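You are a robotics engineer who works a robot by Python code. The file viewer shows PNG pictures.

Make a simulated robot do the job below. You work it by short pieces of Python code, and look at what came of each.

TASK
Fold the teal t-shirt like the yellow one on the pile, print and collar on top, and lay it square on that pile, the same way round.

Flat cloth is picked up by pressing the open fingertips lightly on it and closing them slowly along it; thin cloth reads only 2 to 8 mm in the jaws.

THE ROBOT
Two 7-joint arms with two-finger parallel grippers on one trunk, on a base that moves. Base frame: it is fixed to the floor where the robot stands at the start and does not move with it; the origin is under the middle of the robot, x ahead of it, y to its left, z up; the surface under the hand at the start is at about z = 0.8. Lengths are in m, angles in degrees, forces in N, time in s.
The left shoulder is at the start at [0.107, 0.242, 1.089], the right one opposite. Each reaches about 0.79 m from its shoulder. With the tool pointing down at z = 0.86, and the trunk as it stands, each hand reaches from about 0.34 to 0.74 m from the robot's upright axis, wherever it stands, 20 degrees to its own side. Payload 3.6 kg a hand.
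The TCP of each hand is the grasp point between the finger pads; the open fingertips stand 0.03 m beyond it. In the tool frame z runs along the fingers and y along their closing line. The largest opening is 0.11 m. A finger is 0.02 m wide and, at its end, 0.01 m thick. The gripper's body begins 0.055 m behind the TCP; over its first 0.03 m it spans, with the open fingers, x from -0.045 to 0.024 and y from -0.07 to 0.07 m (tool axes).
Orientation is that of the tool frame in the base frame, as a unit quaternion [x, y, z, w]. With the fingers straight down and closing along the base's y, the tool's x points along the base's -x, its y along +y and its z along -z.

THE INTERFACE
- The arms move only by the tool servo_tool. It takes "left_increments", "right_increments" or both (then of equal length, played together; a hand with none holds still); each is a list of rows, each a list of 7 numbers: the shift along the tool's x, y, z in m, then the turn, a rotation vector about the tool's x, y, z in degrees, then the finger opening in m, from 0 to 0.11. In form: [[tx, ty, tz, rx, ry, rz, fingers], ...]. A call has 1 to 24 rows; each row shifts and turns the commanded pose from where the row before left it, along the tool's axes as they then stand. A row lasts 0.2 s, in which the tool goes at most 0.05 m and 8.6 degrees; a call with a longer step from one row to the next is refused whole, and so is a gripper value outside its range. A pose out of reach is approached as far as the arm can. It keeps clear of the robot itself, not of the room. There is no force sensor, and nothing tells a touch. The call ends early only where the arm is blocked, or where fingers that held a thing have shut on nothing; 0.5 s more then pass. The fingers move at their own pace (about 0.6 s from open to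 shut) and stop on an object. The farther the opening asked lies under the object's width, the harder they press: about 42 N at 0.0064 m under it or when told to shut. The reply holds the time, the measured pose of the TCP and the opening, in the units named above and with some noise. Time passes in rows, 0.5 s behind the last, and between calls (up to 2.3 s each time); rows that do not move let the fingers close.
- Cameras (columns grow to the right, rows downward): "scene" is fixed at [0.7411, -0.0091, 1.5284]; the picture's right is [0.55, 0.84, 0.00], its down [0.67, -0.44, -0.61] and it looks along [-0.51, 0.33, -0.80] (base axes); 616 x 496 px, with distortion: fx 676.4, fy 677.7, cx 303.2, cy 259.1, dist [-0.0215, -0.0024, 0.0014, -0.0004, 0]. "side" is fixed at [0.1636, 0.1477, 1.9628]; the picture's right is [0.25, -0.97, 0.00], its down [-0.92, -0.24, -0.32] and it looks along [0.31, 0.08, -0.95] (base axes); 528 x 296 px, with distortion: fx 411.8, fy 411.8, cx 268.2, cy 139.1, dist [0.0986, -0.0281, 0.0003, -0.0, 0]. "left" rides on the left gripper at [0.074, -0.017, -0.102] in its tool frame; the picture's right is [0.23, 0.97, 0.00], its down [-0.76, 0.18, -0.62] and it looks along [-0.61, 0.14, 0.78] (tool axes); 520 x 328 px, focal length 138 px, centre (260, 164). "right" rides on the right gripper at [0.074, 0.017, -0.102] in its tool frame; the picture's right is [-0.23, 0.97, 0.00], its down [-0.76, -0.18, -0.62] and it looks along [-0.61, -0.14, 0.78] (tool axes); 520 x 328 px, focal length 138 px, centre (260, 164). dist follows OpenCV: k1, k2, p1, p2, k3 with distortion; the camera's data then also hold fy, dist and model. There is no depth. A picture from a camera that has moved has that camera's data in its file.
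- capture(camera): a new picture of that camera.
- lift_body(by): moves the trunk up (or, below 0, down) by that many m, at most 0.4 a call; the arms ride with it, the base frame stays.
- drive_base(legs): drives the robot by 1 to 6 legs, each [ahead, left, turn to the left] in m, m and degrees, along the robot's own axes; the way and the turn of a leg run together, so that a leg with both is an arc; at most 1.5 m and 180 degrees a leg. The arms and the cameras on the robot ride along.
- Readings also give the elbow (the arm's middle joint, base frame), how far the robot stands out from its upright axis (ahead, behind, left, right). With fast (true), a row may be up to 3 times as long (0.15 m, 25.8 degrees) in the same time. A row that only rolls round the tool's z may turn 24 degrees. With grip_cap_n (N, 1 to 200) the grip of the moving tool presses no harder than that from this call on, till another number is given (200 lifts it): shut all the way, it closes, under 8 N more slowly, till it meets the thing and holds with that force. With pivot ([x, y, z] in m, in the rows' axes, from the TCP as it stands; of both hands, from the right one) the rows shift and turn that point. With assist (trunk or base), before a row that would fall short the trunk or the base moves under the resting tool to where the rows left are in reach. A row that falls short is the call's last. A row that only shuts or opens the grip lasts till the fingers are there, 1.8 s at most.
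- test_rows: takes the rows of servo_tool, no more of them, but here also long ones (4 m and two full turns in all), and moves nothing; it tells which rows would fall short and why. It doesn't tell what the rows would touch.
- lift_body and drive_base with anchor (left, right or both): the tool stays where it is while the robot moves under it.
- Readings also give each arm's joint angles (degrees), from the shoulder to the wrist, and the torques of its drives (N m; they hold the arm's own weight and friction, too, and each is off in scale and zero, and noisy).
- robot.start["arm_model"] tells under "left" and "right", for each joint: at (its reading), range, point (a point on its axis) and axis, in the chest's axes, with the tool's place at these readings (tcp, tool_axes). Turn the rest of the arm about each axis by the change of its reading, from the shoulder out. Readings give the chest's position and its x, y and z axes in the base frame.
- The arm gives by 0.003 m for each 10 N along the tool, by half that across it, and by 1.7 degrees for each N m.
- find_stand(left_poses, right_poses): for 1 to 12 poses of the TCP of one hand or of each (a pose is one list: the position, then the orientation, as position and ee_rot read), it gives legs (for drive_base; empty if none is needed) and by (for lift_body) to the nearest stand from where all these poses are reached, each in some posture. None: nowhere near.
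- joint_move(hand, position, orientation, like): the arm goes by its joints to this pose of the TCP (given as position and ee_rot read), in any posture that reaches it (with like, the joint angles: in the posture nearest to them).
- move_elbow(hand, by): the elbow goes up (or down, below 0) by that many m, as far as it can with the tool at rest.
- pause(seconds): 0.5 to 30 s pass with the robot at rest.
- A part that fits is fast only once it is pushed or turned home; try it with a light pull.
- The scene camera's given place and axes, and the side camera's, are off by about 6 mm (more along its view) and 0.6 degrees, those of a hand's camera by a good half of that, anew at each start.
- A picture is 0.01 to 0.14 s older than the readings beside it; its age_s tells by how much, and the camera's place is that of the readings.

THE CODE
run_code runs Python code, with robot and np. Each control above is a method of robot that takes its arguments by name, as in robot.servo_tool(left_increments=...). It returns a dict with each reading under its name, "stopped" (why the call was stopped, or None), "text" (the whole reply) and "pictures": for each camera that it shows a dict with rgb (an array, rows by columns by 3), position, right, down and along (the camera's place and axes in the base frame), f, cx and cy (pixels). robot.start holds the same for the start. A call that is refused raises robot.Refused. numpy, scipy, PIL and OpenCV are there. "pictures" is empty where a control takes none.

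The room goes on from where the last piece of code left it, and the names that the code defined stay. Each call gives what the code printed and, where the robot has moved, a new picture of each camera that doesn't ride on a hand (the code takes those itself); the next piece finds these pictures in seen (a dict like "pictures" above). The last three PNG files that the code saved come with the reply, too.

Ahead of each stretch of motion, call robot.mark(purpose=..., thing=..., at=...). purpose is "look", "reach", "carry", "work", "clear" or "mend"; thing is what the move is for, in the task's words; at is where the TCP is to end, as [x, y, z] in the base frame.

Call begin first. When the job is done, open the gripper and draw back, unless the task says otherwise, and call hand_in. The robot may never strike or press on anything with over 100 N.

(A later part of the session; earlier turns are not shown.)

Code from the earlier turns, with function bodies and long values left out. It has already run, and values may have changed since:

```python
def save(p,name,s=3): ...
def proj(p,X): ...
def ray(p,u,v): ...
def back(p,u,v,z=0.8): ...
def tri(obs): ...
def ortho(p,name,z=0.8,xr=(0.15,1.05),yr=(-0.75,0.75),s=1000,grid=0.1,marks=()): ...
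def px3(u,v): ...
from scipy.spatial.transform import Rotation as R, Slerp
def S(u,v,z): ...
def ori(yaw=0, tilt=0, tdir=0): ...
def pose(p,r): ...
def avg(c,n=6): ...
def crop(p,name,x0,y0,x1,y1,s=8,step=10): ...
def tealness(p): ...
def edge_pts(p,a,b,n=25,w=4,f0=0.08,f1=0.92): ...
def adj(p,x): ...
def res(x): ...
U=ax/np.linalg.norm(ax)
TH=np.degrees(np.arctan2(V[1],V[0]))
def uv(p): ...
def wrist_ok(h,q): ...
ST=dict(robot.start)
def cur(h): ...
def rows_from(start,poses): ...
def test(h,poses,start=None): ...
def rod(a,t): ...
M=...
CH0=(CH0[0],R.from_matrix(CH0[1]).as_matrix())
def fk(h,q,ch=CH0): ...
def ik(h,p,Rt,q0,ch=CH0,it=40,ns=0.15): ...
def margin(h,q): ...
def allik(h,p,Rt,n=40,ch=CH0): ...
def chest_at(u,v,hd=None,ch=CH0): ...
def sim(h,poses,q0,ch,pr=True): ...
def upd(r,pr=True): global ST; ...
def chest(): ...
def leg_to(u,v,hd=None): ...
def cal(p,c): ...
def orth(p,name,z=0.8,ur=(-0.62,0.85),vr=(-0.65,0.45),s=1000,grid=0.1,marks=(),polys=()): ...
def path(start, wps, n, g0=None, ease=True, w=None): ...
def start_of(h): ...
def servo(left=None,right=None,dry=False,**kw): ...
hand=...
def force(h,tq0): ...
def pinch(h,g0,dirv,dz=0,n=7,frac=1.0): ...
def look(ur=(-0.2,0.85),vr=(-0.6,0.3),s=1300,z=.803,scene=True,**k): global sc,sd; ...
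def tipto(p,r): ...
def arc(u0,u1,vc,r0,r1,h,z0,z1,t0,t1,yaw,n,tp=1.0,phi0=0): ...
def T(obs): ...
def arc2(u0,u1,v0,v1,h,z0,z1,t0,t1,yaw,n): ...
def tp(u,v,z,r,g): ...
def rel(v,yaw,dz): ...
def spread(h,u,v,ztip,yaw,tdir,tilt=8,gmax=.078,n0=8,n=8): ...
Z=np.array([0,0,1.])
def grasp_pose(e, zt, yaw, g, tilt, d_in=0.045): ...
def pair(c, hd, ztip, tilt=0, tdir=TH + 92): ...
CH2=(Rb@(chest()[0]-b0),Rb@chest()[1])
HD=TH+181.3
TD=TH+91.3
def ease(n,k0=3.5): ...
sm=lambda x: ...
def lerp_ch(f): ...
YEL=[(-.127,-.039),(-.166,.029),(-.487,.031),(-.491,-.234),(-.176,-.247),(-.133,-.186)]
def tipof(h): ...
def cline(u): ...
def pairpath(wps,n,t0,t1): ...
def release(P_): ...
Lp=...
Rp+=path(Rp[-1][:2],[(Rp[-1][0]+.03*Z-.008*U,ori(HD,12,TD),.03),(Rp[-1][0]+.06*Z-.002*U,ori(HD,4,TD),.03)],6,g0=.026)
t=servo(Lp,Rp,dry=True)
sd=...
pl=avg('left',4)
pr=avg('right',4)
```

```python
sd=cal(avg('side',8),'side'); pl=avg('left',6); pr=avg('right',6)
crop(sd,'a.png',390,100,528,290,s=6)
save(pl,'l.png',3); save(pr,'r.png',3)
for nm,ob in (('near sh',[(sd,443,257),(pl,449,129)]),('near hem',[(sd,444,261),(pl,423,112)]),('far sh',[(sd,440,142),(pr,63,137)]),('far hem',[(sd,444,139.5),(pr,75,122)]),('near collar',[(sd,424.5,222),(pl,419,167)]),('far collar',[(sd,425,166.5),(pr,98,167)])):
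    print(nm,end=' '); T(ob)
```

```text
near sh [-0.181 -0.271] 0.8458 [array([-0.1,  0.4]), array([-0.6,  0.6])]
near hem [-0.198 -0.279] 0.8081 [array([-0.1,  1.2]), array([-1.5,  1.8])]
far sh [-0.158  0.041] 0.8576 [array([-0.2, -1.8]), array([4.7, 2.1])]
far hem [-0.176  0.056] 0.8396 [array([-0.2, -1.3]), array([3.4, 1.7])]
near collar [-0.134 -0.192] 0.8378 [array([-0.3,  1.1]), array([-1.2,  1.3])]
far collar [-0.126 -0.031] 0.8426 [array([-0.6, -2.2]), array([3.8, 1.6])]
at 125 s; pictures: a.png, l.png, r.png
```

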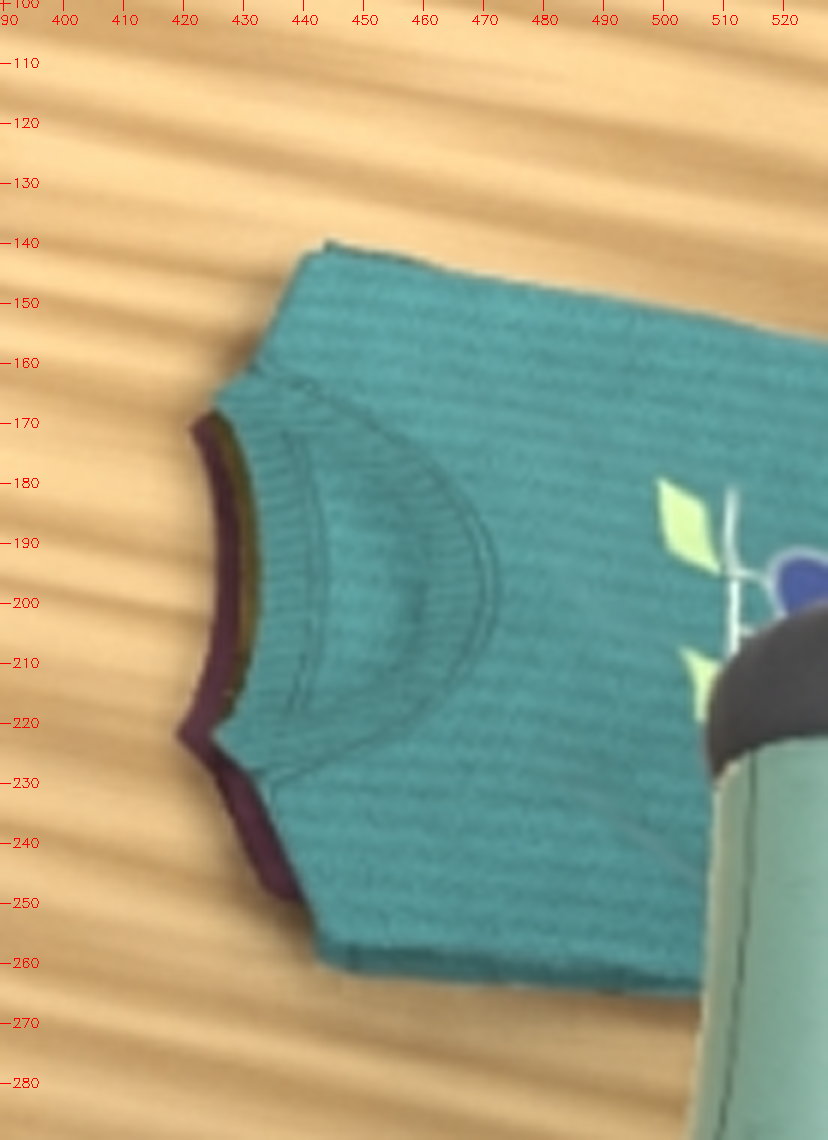

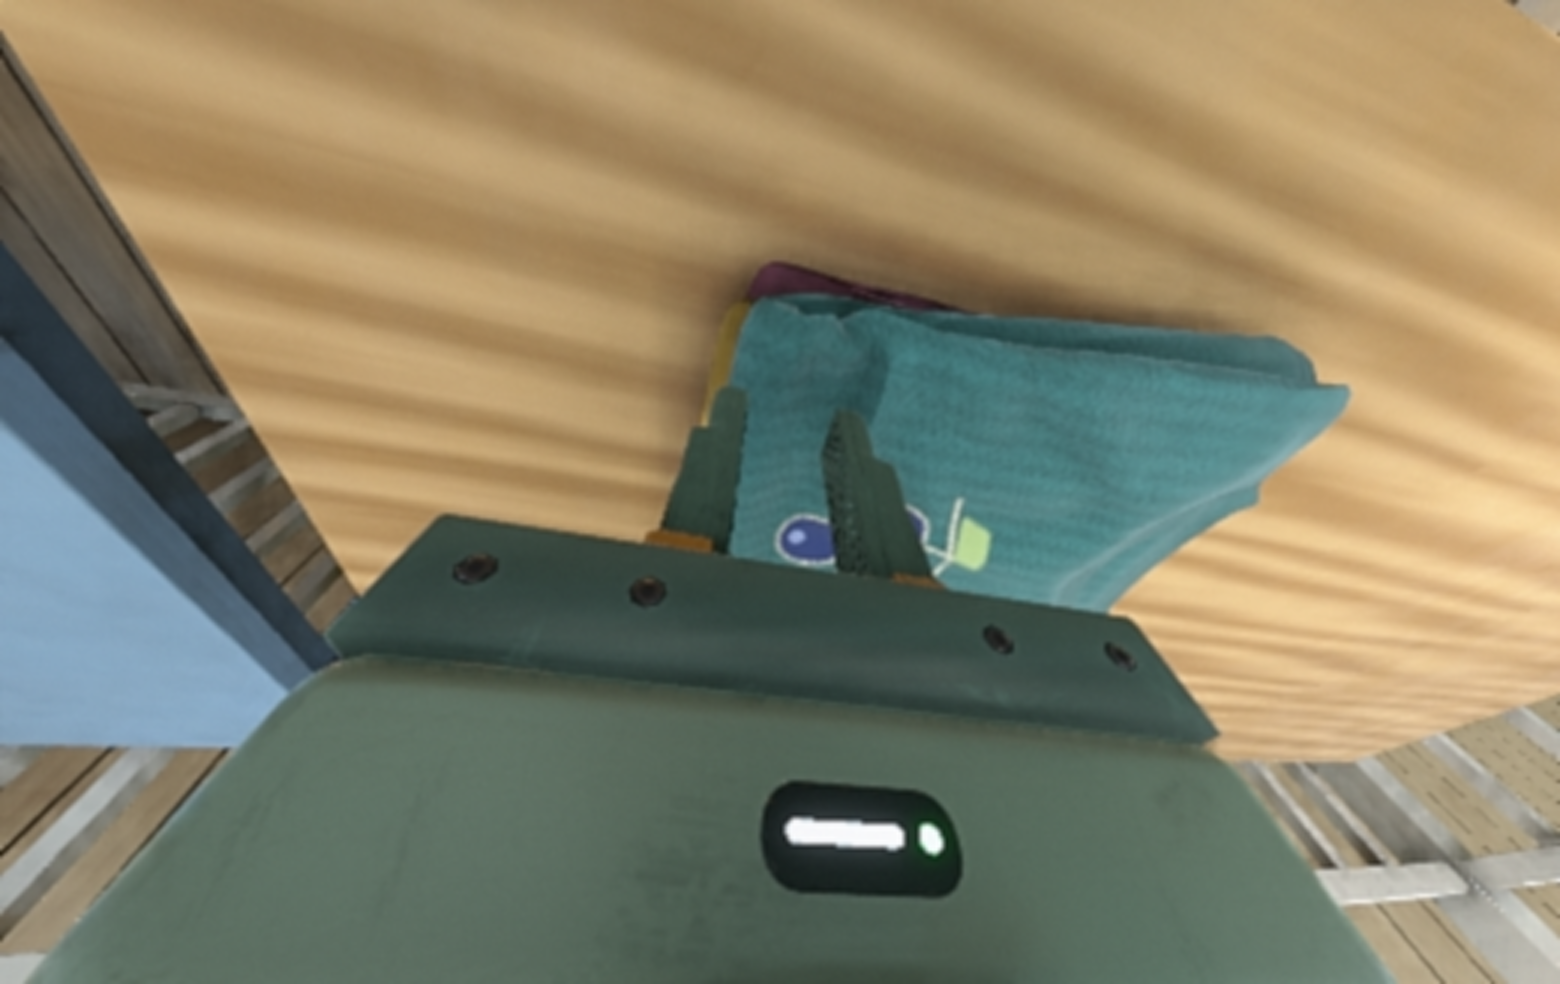

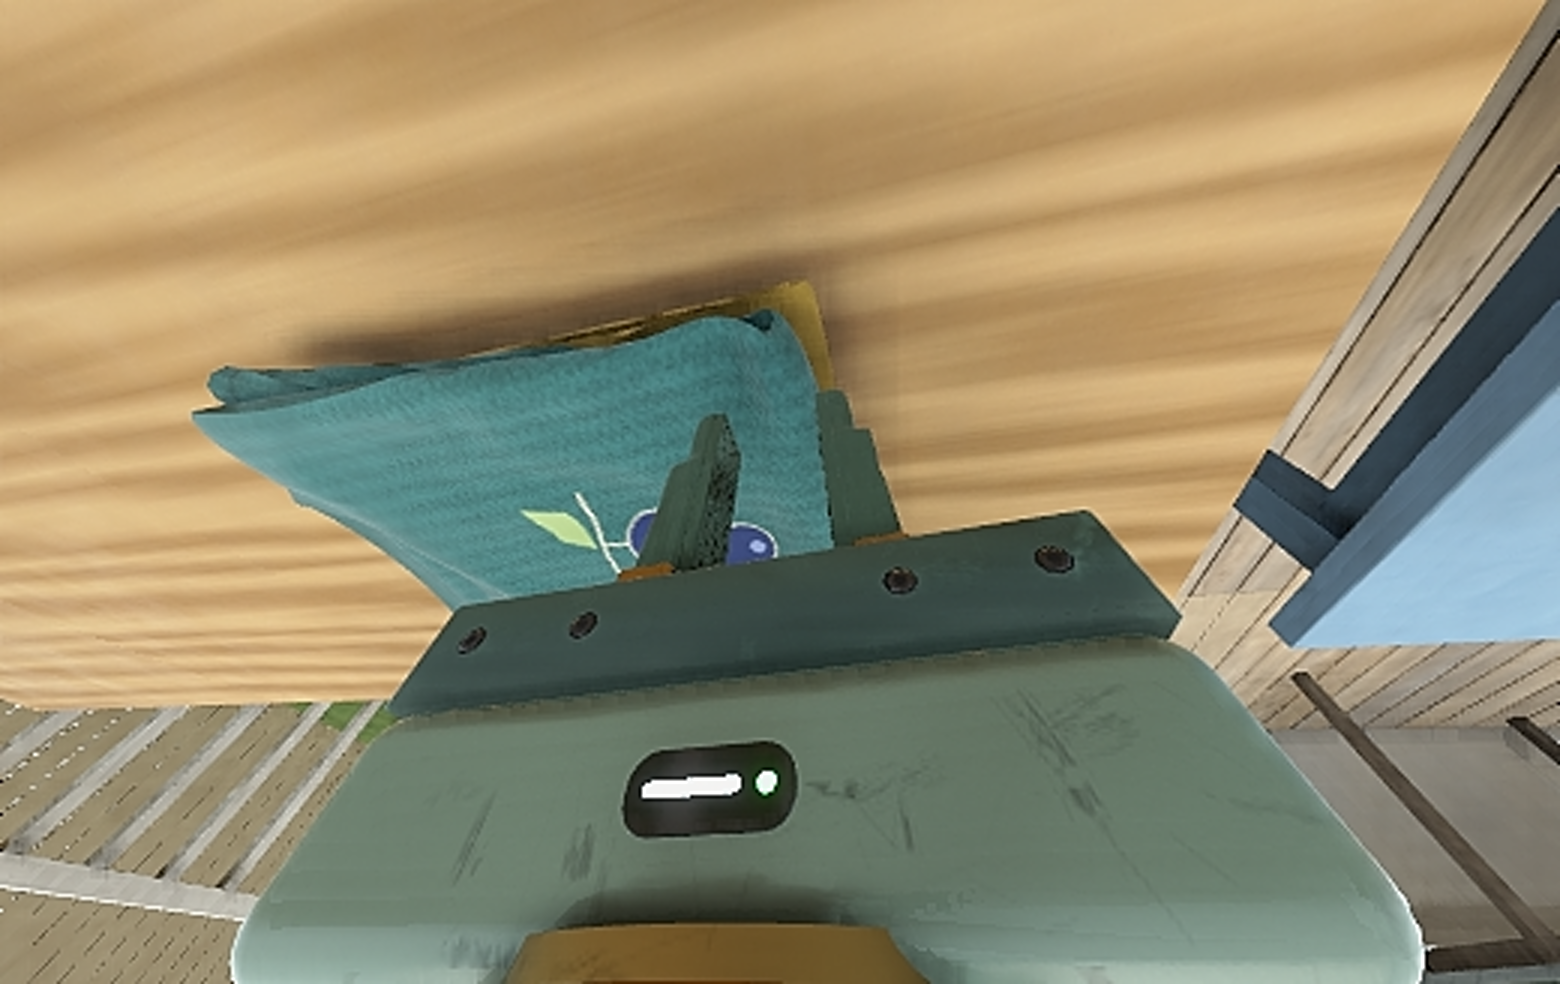

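```python
for p,n in((pl,'l'),(pr,'r'),(sd,'s')): print(n,uv(p['position']).round(3),round(p['position'][2],3))
kw=dict(ur=(-0.55,-0.08),vr=(-0.34,0.12),s=2000,grid=.02,polys=[YEL])
orth(pl,'ol.png',z=.835,**kw); orth(pr,'or.png',z=.845,**kw); orth(sd,'os.png',z=.84,**kw);
```

```text
l [-0.501 -0.288] 1.027
r [-0.495  0.082] 1.032
s [ 0.251 -0.398] 1.962
at 125 s; pictures: ol.png, or.png, os.png
```

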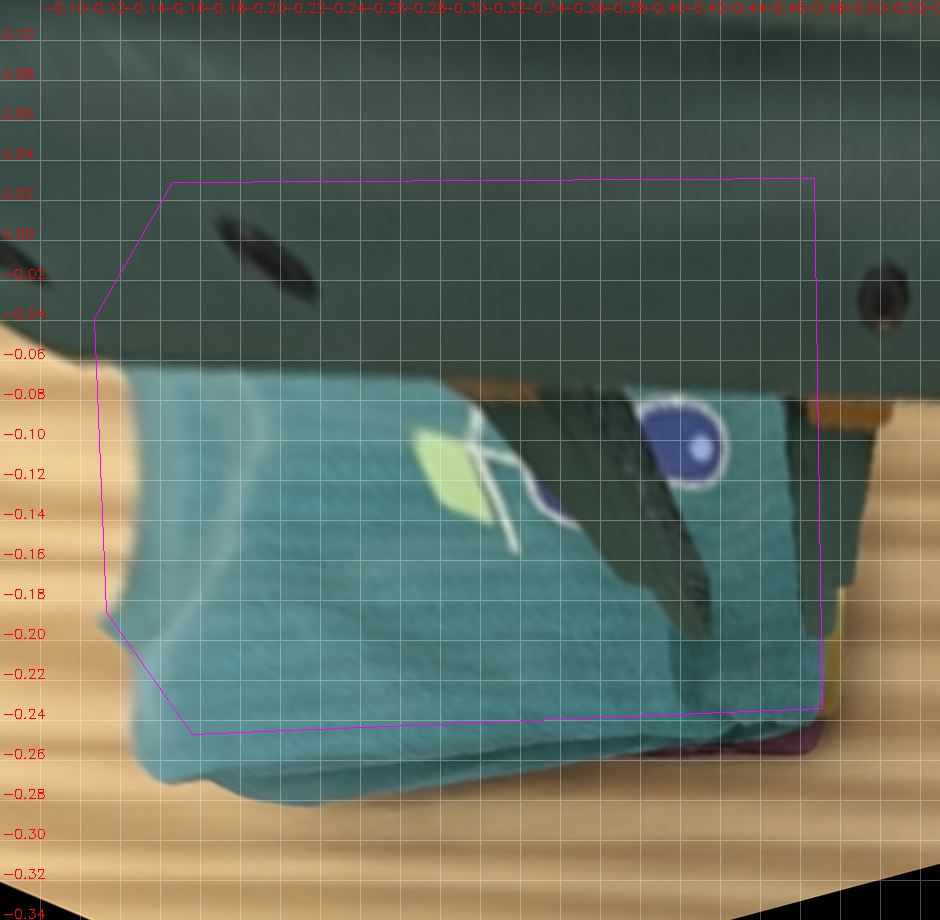

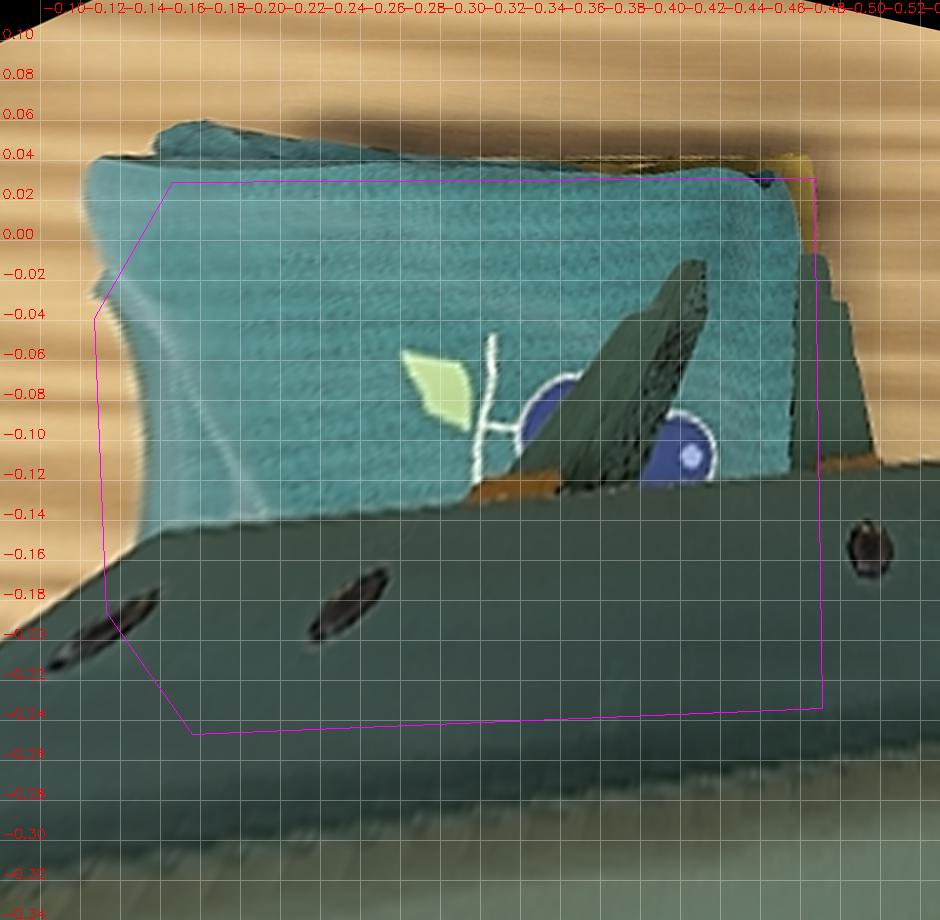

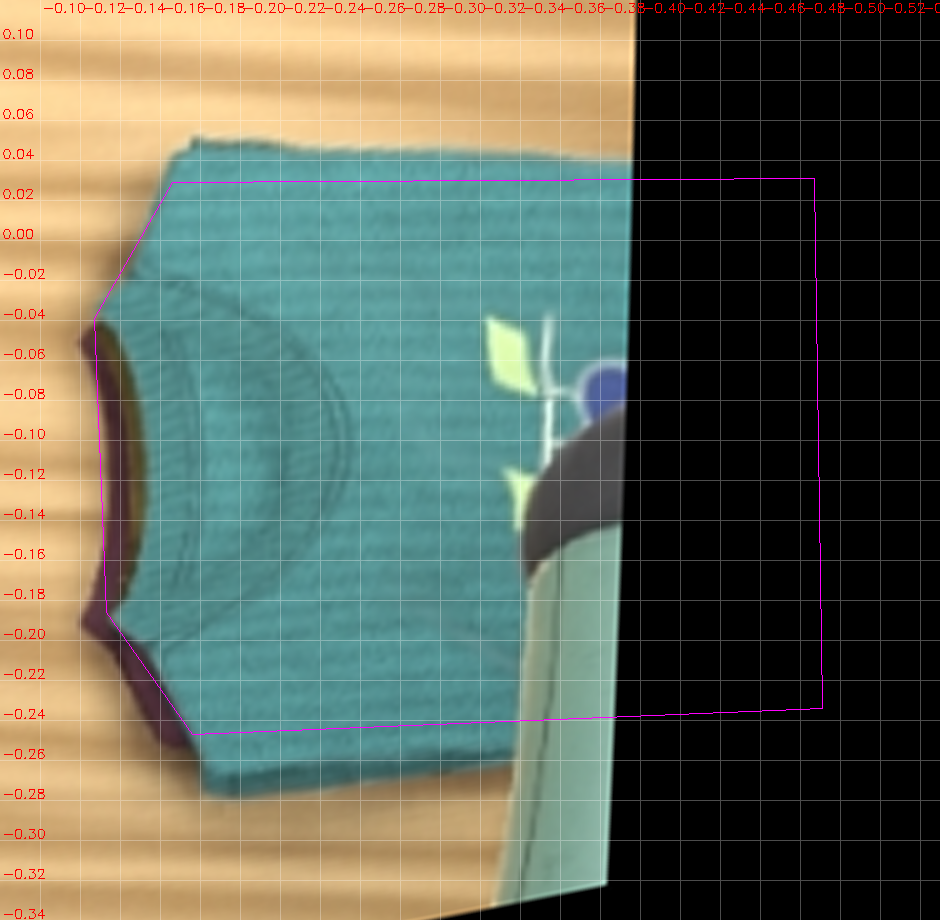

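```python
def chmix(a):
    r=Slerp([0,1],R.from_matrix([CH2[1],CH0[1]]))(a).as_matrix(); return (CH2[0]*(1-a)+CH0[0]*a,r)
qL=np.array(ST['left_joint angles']); qR=np.array(ST['right_joint angles'])
def feas(h,poses,q0,ch):
    q=np.array(q0,float); mm=999; ee=0; q3=[]
    for p,r,*_ in poses:
        q,e,a,el=ik(h,np.array(p),r,q,ch,it=22,ns=0.1); mm=min(mm,margin(h,q).min()); ee=max(ee,e+a*0.004); q3.append(q[3])
    return ee,mm,min(q3),max(q3),q
res=[]
import itertools,time
t0=time.time()
for ur,vr,hd,a in itertools.product((-0.25,-0.15,-0.05,0.05),(-0.555,-0.58,-0.61),(0,-15,-30),(0,.5,1)):
    if a>0.6 and vr>-0.57: continue
    ch=chest_at(ur,vr,TH+hd,chmix(a))
    bl=None;br=None
    for tl in (0,-8,-16,-24):
        r=ori(TH,tl,TH+90); P_=[tp(-.25,-.31,.89,r,0),tp(-.25,-.31,.808,r,0),tp(-.25,-.265,.83,r,0)]
        o=feas('left',P_,qL,ch)
        if o[0]<.002 and o[1]>3: bl=(tl,o); break
    if bl is None: continue
    for tr in (0,8,16,24):
        r=ori(TH+180,tr,TH+90); P_=[tp(-.23,.09,.89,r,0),tp(-.23,.09,.822,r,0),tp(-.23,.04,.84,r,0)]
        o=feas('right',P_,qR,ch)
        if o[0]<.002 and o[1]>3: br=(tr,o); break
    if br is None: continue
    res.append((abs(bl[0])+br[0],ur,vr,hd,a,bl[0],br[0],round(bl[1][1]),round(br[1][1]),round(bl[1][3]),round(br[1][2])))
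for r_ in sorted(res)[:45]: print(r_)
print(time.time()-t0, M['left']['rg'])
```

```text
(0, -0.15, -0.58, 0, 1, 0, 0, 9, 23, 113, 37)
(8, -0.15, -0.555, 0, 0.5, 0, 8, 11, 17, 111, 19)
(16, -0.25, -0.58, 0, 1, 0, 16, 11, 12, 133, 21)
(16, -0.05, -0.61, 0, 1, -16, 0, 8, 23, 101, 25)
(16, -0.05, -0.58, 0, 1, -16, 0, 6, 34, 104, 50)
(16, -0.05, -0.555, 0, 0.5, -16, 0, 7, 31, 101, 35)
(24, -0.15, -0.61, 0, 1, 0, 24, 12, 18, 110, 20)
8.321479320526123 [[ -66.  170.]
 [ -23.  147.]
 [-147.  147.]
 [   2.  144.]
 [-164.  164.]
 [-164.  164.]
 [-172.  172.]]
at 125 s; pictures: none, as the robot has not moved
```

```python
def pose7(t): return [float(x) for x in np.r_[t[0],t[1].as_quat()]]
for tl,tr in((0,0),(0,10),(0,20),(-10,10),(-10,20),(-20,20)):
    rl=ori(TH,tl,TH+90); rr=ori(TH+180,tr,TH+90)
    Lp=[tp(-.25,-.303,.88,rl,0),tp(-.25,-.303,.808,rl,0),tp(-.25,-.265,.83,rl,0)]
    Rp=[tp(-.23,.083,.885,rr,0),tp(-.23,.083,.822,rr,0),tp(-.23,.04,.84,rr,0)]
    r=robot.find_stand(left_poses=[pose7(t) for t in Lp],right_poses=[pose7(t) for t in Rp])
    print(tl,tr,r['text'][:400].replace('\n',' | '))
print(ST['stands out'],ST['trunk travel left (down, up)'])
```

```text
0 0 legs: [[0.0, -0.075, 0.0], [0.0, 0.0, 60.0]] | by: -0.1
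0 10 legs: [[0.0, -0.075, 0.0], [0.0, 0.0, 60.0]] | by: -0.1
0 20 legs: [[0.0, -0.075, 0.0], [0.0, 0.0, 60.0]] | by: -0.1
-10 10 legs: [[0.0, -0.075, 0.0], [0.0, 0.0, 60.0]] | by: -0.1
-10 20 legs: [[0.0, -0.075, 0.0], [0.0, 0.0, 60.0]] | by: -0.1
-20 20 legs: [[0.0, 0.0, 60.0]] | by: -0.1
[0.66, 0.3, 0.3, 0.35] [-0.404, 0.359]
at 125 s; pictures: scene, side
```

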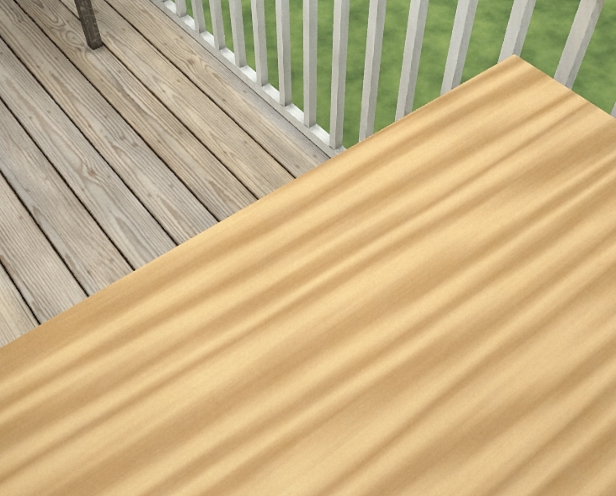

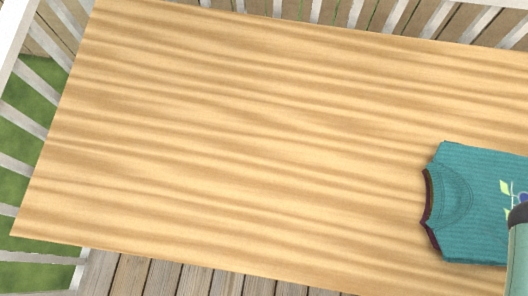

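```python
chn=chest_at(-0.373,-0.553,5.0,CH2)
def rel(poses,cht):
    A=chn[1]@cht[1].T; Rr=R.from_matrix(A)
    return [(chn[0]+A@(p-cht[0]),Rr*r,g) for p,r,g in poses]
def dry1(h,poses):
    rows=rows_from(start_of(h),poses); t=robot.test_rows(**{h+'_increments':rows})['text']; return t
for ur,vr,a,tl,tr in((-0.15,-0.58,1,0,0),(-0.15,-0.58,1,-10,8),(-0.15,-0.555,.5,0,8),(-0.15,-0.555,.5,-10,12),(-0.10,-0.57,.5,-10,12),(-0.15,-0.553,0,-5,25),(-0.08,-0.553,0,-15,20)):
    cht=chest_at(ur,vr,TH,chmix(a))
    rl=ori(TH,tl,TH+90); rr=ori(TH+180,tr,TH+90)
    Lp=[tp(-.25,-.25,.90,rl,.06),tp(-.25,-.303,.88,rl,.06),tp(-.25,-.303,.808,rl,.06),tp(-.25,-.265,.83,rl,.06)]
    Rp=[tp(-.23,.0,.90,rr,.06),tp(-.23,.083,.885,rr,.06),tp(-.23,.083,.822,rr,.06),tp(-.23,.04,.84,rr,.06)]
    print('==',ur,vr,a,tl,tr)
    print(' L',dry1('left',rel(Lp,cht))[:420].replace('\n',' | '))
    print(' R',dry1('right',rel(Rp,cht))[:420].replace('\n',' | '))
```

```text
== -0.15 -0.58 1 0 0
 L left hand would fall short: row 2, 3 (row 2: the arm would meet the robot's body; short by 0.007 m and 0.0 degrees; another posture of the arm reaches the last pose; with assist the robot looks for a place from which the rows are in reach)
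 R every row is in reach
== -0.15 -0.58 1 -10 8
 L left hand would fall short: row 2, 3 (row 2: the arm would meet the robot's body; short by 0.024 m and 0.0 degrees; another posture of the arm reaches the last pose; with assist the robot looks for a place from which the rows are in reach)
 R every row is in reach
== -0.15 -0.555 0.5 0 8
 L left hand would fall short: row 2 (row 2: the arm would meet the robot's body; short by 0.011 m and 0.0 degrees; another posture of the arm reaches the last pose; with assist the robot looks for a place from which the rows are in reach)
 R every row is in reach
== -0.15 -0.555 0.5 -10 12
 L left hand would fall short: row 2, 3 (row 2: the arm would meet the robot's body; short by 0.03 m and 0.0 degrees; another posture of the arm reaches the last pose; with assist the robot looks for a place from which the rows are in reach)
 R every row is in reach
== -0.1 -0.57 0.5 -10 12
 L every row is in reach
 R every row is in reach
== -0.15 -0.553 0 -5 25
 L every row is in reach
 R right hand would fall short: row 2, 3 (row 2: the arm is stretched; short by 0.023 m and 0.0 degrees; another posture of the arm reaches the last pose; with assist the robot looks for a place from which the rows are in reach)
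== -0.08 -0.553 0 -15 20
 L every row is in reach
 R right hand would fall short: row 2, 3 (row 2: the arm is stretched; short by 0.018 m and 0.0 degrees; another posture of the arm reaches the last pose; with assist the robot looks for a place from which the rows are in reach)
at 125 s; pictures: scene, side
```

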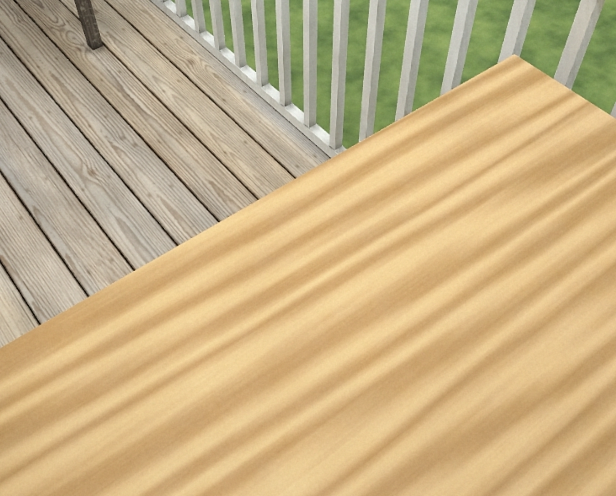

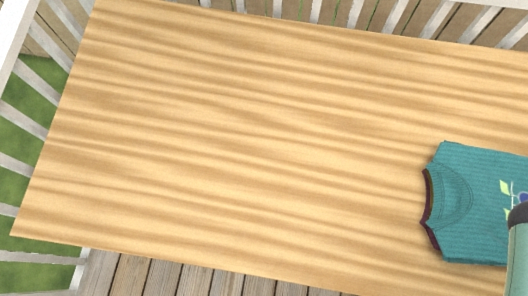

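```python
for ur,vr,a,tl,tr in((-0.10,-0.57,.5,0,5),(-0.10,-0.57,.5,-4,10),(-0.12,-0.57,.5,0,10),(-0.08,-0.57,.5,-6,8),(-0.10,-0.58,.5,0,12),(-0.10,-0.58,.75,0,0),(-0.10,-0.585,.75,0,5),(-0.10,-0.59,1,0,0),(-0.12,-0.59,1,0,0)):
    cht=chest_at(ur,vr,TH,chmix(a))
    rl=ori(TH,tl,TH+90); rr=ori(TH+180,tr,TH+90)
    Lp=[tp(-.25,-.25,.90,rl,.06),tp(-.25,-.308,.88,rl,.06),tp(-.25,-.308,.808,rl,.06),tp(-.25,-.265,.83,rl,.06),tp(-.25,-.285,.90,rl,.06)]
    Rp=[tp(-.23,.0,.90,rr,.06),tp(-.23,.088,.885,rr,.06),tp(-.23,.088,.822,rr,.06),tp(-.23,.04,.84,rr,.06),tp(-.23,.06,.91,rr,.06)]
    print('==',ur,vr,a,tl,tr)
    print(' L',dry1('left',rel(Lp,cht))[:140].replace('\n',' | '))
    print(' R',dry1('right',rel(Rp,cht))[:140].replace('\n',' | '))
```

```text
== -0.1 -0.57 0.5 0 5
 L left hand would fall short: row 1, 2, 3, 4, 5 (row 1: the arm would meet the other arm; short by 0.029 m and 1.0 degrees; the last pose is i
 R right hand would fall short: row 3 (row 3: the arm is stretched; short by 0.007 m and 0.0 degrees; another posture of the arm reaches the la
== -0.1 -0.57 0.5 -4 10
 L left hand would fall short: row 1, 2, 5 (row 1: the arm would meet the other arm; short by 0.006 m and 0.0 degrees; another posture of the a
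 R every row is in reach
== -0.12 -0.57 0.5 0 10
 L every row is in reach
 R right hand would fall short: row 3 (row 3: the arm is stretched; short by 0.011 m and 0.0 degrees; another posture of the arm reaches the la
== -0.08 -0.57 0.5 -6 8
 L left hand would fall short: row 1, 2, 3, 4, 5 (row 1: the arm would meet the other arm; short by 0.047 m and 4.0 degrees; the last pose is i
 R every row is in reach
== -0.1 -0.58 0.5 0 12
 L left hand would fall short: row 1, 2, 3, 4, 5 (row 1: the arm would meet the other arm; short by 0.029 m and 1.0 degrees; the last pose is i
 R right hand would fall short: row 3 (row 3: the arm is stretched; short by 0.042 m and 0.0 degrees; another posture of the arm reaches the la
== -0.1 -0.58 0.75 0 0
 L left hand would fall short: row 4, 5 (row 4: the arm would meet the other arm; short by 0.047 m and 0.0 degrees; another posture of the arm 
 R every row is in reach
== -0.1 -0.585 0.75 0 5
 L left hand would fall short: row 3, 4 (row 3: the arm would meet the other arm; short by 0.055 m and 0.0 degrees; another posture of the arm 
 R every row is in reach
== -0.1 -0.59 1 0 0
 L every row is in reach
 R every row is in reach
== -0.12 -0.59 1 0 0
 L every row is in reach
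 R every row is in reach
at 125 s; pictures: scene, side
```

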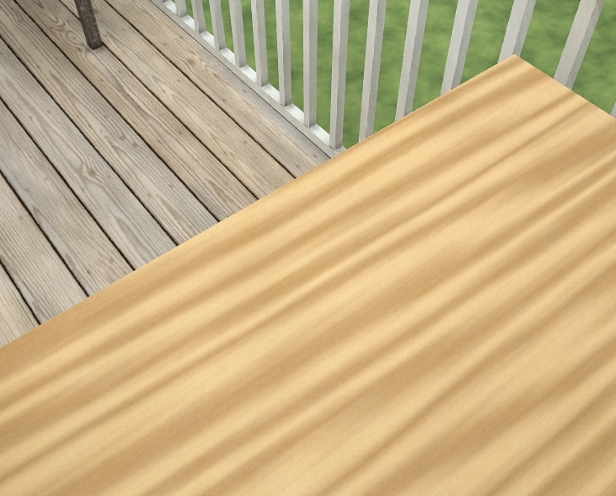

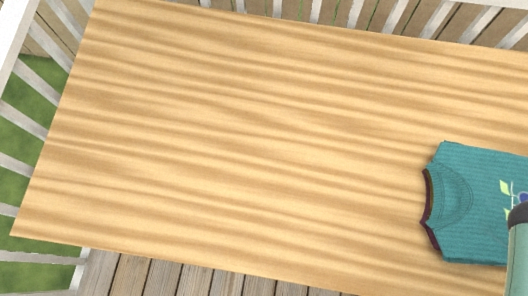

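```python
def dry2(Lp,Rp):
    return robot.test_rows(left_increments=rows_from(start_of('left'),Lp),right_increments=rows_from(start_of('right'),Rp))['text']
for ur,vr,a,tl,tr in((-0.10,-0.57,.5,-4,10),(-0.12,-0.57,.5,0,14),(-0.12,-0.565,.5,0,10),(-0.13,-0.58,.75,0,5),(-0.13,-0.585,.75,0,8),(-0.10,-0.59,1,0,0),(-0.12,-0.59,1,0,0),(-0.14,-0.59,1,0,0),(-0.14,-0.595,1,0,5),(-0.14,-0.595,1,4,5)):
    cht=chest_at(ur,vr,TH,chmix(a))
    rl=ori(TH,tl,TH+90); rr=ori(TH+180,tr,TH+90)
    Lp=[tp(-.25,-.25,.90,rl,.06),tp(-.25,-.308,.88,rl,.06),tp(-.25,-.308,.808,rl,.06),tp(-.25,-.265,.83,rl,.06),tp(-.25,-.285,.90,rl,.06)]
    Rp=[tp(-.23,.0,.90,rr,.06),tp(-.23,.088,.885,rr,.06),tp(-.23,.088,.822,rr,.06),tp(-.23,.04,.84,rr,.06),tp(-.23,.06,.91,rr,.06)]
    print('==',ur,vr,a,tl,tr, dry2(rel(Lp,cht),rel(Rp,cht))[:330].replace('\n',' | '))
```

```text
== -0.1 -0.57 0.5 -4 10 every row is in reach
== -0.12 -0.57 0.5 0 14 every row is in reach
== -0.12 -0.565 0.5 0 10 every row is in reach
== -0.13 -0.58 0.75 0 5 every row is in reach
== -0.13 -0.585 0.75 0 8 every row is in reach
== -0.1 -0.59 1 0 0 every row is in reach
== -0.12 -0.59 1 0 0 every row is in reach
== -0.14 -0.59 1 0 0 every row is in reach
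== -0.14 -0.595 1 0 5 every row is in reach
== -0.14 -0.595 1 4 5 every row is in reach
at 125 s; pictures: scene, side
```

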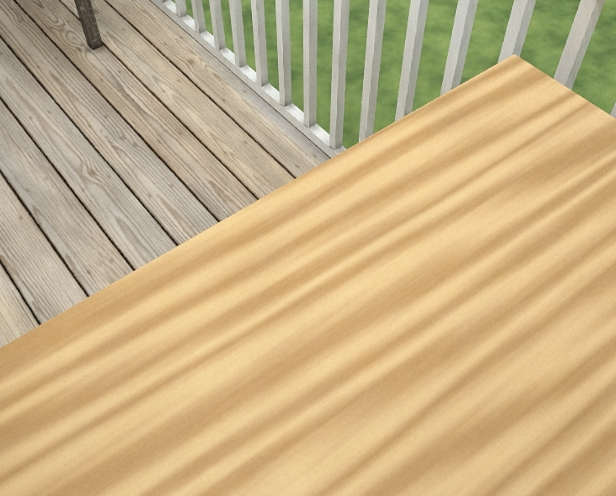

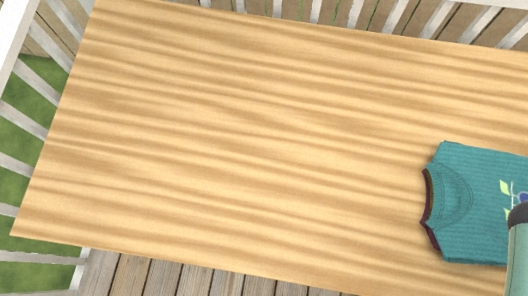

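```python
cht=chest_at(-0.13,-0.592,TH,CH0)
pLn,rLn=cur('left'); pRn,rRn=cur('right'); d=S(-0.13,-0.592,0)-S(-0.373,-0.553,0)
t=dry2(rel([(pLn+d,rLn,.03)],cht),rel([(pRn+d,rRn,.03)],cht)); print(t)
if 'short' not in t:
    robot.mark(purpose='reach',thing="side edges of the teal t-shirt at its collar end",at=[float(x) for x in pLn+d])
    r=upd(robot.drive_base(legs=[leg_to(-0.13,-0.592)])); CMD={}
    x,y,h=ST['robot x, y, heading']; print(r['stopped'],uv(np.array([x,y,0])),h)
    for hh in('left','right'): print(hh,uv(cur(hh)[0]).round(3),cur(hh)[0][2])
    if not r['stopped']:
        r=upd(robot.lift_body(by=-0.2,anchor='both')); CMD={}
        print(r['stopped'],ST['chest position'],ST['trunk travel left (down, up)'])
        for hh in('left','right'): print(hh,uv(cur(hh)[0]).round(3),cur(hh)[0][2],ST[hh+'_joint angles'])
    pl=avg('left',4); pr=avg('right',4); save(pl,'l.png',3); save(pr,'r.png',3)
```

```text
every row is in reach
stopped None t 127.5
  left uv [-0.2334 -0.2552] z 0.9266 g 0.0285 q [  76.  -10. -104.   81.  104.  -97.  125.] tq [14.15, -1.76, 5.59, 1.25, 0.02, -0.1, -0.04]
  right uv [-0.2294 -0.0314] z 0.9305 g 0.0304 q [  59.    8.  -52.   57.   84. -111. -110.] tq [15.5, -0.75, 4.32, 4.76, 0.08, 0.06, 0.03]
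  base [-0.128 -0.591] 4.8 chest [0.0289, -0.2441, 1.2907]
None [-0.12838505 -0.59145158] 4.8
left [-0.233 -0.255] 0.9266
right [-0.229 -0.031] 0.9305
stopped None t 131.0
  left uv [-0.2332 -0.2553] z 0.9276 g 0.0285 q [ 112.  -10.  -90.  101.  135. -111.  147.] tq [12.64, 1.75, 6.24, -0.52, 0.01, -0.05, -0.08]
  right uv [-0.2288 -0.0308] z 0.9311 g 0.0304 q [  88.   22.  -60.   89.  130. -141.  -66.] tq [14.89, -0.23, 6.68, 1.9, -0.07, 0.0, 0.0]
  base [-0.128 -0.591] 4.7 chest [0.0924, -0.2386, 1.0912]
None [0.0924, -0.2386, 1.0912] [-0.204, 0.559]
left [-0.233 -0.255] 0.9276 [112.2, -9.8, -90.1, 100.8, 134.6, -110.6, 147.0]
right [-0.229 -0.031] 0.9311 [88.1, 21.5, -59.8, 88.6, 130.2, -141.3, -65.9]
at 131 s; pictures: scene, side, l.png, r.png
```

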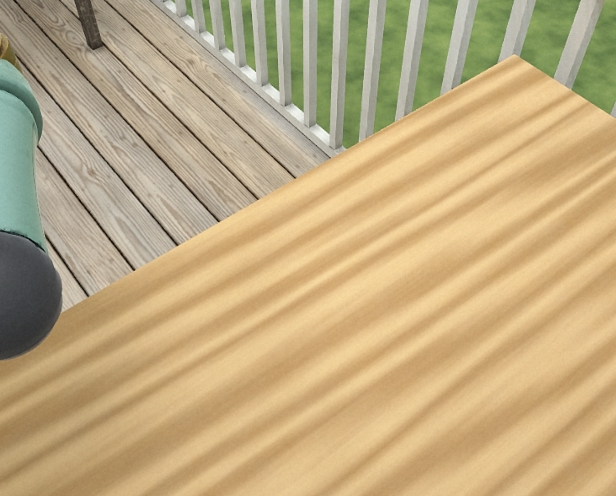

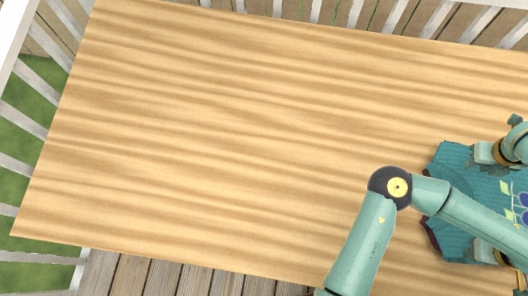

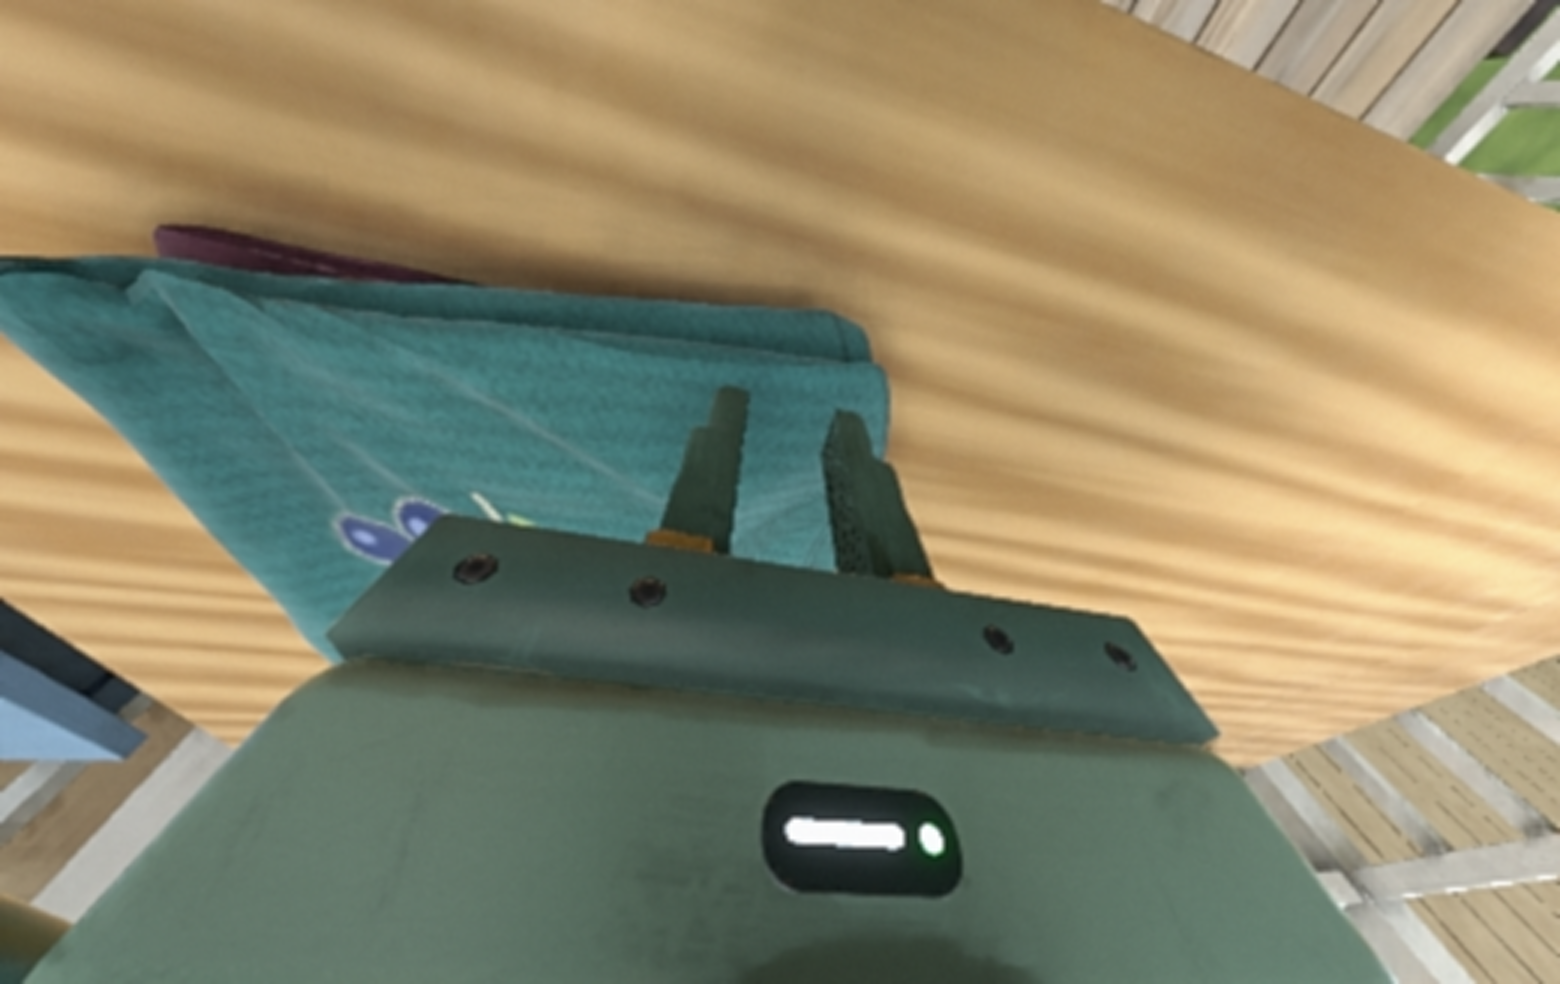

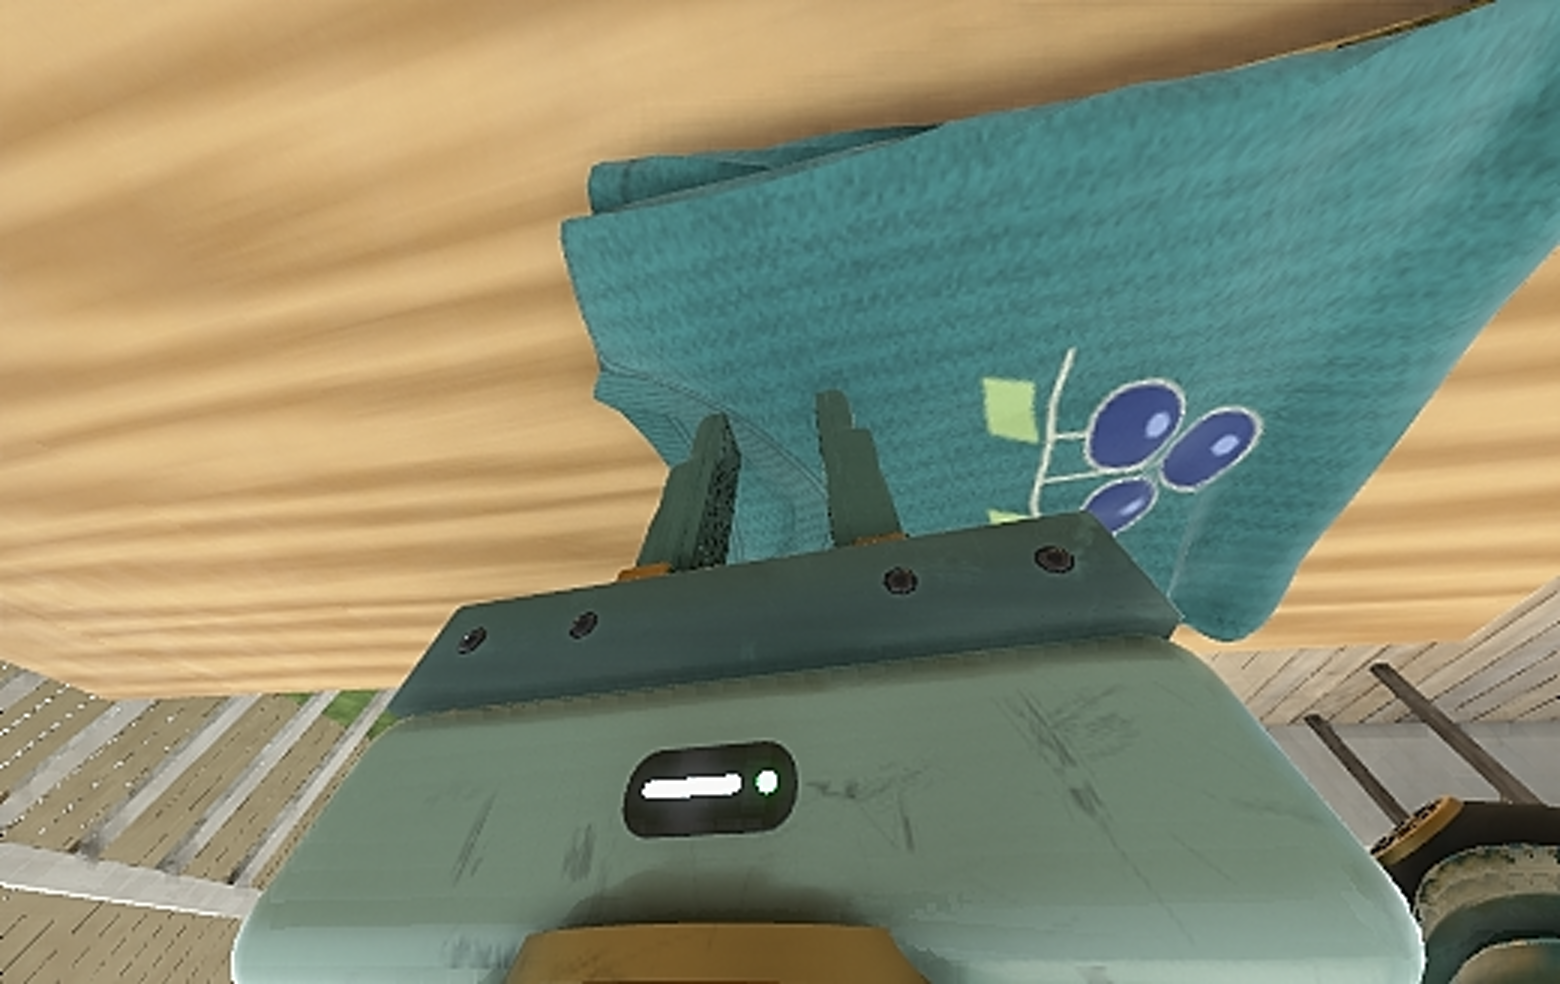

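```python
pl0=dict(pl); pl0['position']=S(-0.501,-0.288,1.027); pr0=dict(pr); pr0['position']=S(-0.495,0.082,1.032)
k=lambda a:(a-1)/3
for nm,ob in (('near sh',[(pl0,k(1346),k(388)),(pl,k(882),k(366))]),('near hem',[(pl0,k(1285),k(340)),(pl,k(848),k(318))]),
  ('near ridge',[(pl0,k(880),k(308)),(pl,k(146),k(272))]),('berryL',[(pl0,k(795),k(538)),(pl,k(355),k(537))]),('purple corner',[(pl0,k(765),k(265)),(pl,k(158),k(228))]),
  ('far sh',[(pr0,k(192),k(414)),(pr,k(562),k(224))]),('far hem',[(pr0,k(213),k(372)),(pr,k(594),k(167))]),('berryR',[(pr0,k(758),k(547)),(pr,k(1233),k(447))]),('leaf',[(pr0,k(522),k(513)),(pr,k(983),k(378))])):
    print(nm,end=' '); T(ob)
kw=dict(ur=(-0.55,-0.08),vr=(-0.34,0.12),s=2000,grid=.02,polys=[YEL])
orth(pl,'ol.png',z=.825,**kw); orth(pr,'or.png',z=.845,**kw);
```

```text
near sh [-0.184 -0.269] 0.8475 [array([-0.2,  0.3]), array([ 0. , -0.3])]
near hem [-0.197 -0.279] 0.8158 [array([-0.5,  0.9]), array([ 0.1, -1. ])]
near ridge [-0.442 -0.253] 0.8633 [array([-0.2,  1.7]), array([-1.1, -2.1])]
berryL [-0.437 -0.114] 0.8497 [array([0. , 0.4]), array([ 0.1, -0.5])]
purple corner [-0.485 -0.249] 0.8131 [array([-0. ,  1.2]), array([-0.7, -1.4])]
far sh [-0.159  0.044] 0.8581 [array([1.1, 0.7]), array([-0.9, -1.5])]
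far hem [-0.172  0.058] 0.8432 [array([1.5, 1. ]), array([-1.2, -2.2])]
berryR [-0.428 -0.104] 0.8515 [array([0.1, 0.6]), array([-0.2, -0.8])]
leaf [-0.307 -0.04 ] 0.8676 [array([0.1, 0.3]), array([-0.1, -0.4])]
at 131 s; pictures: ol.png, or.png
```

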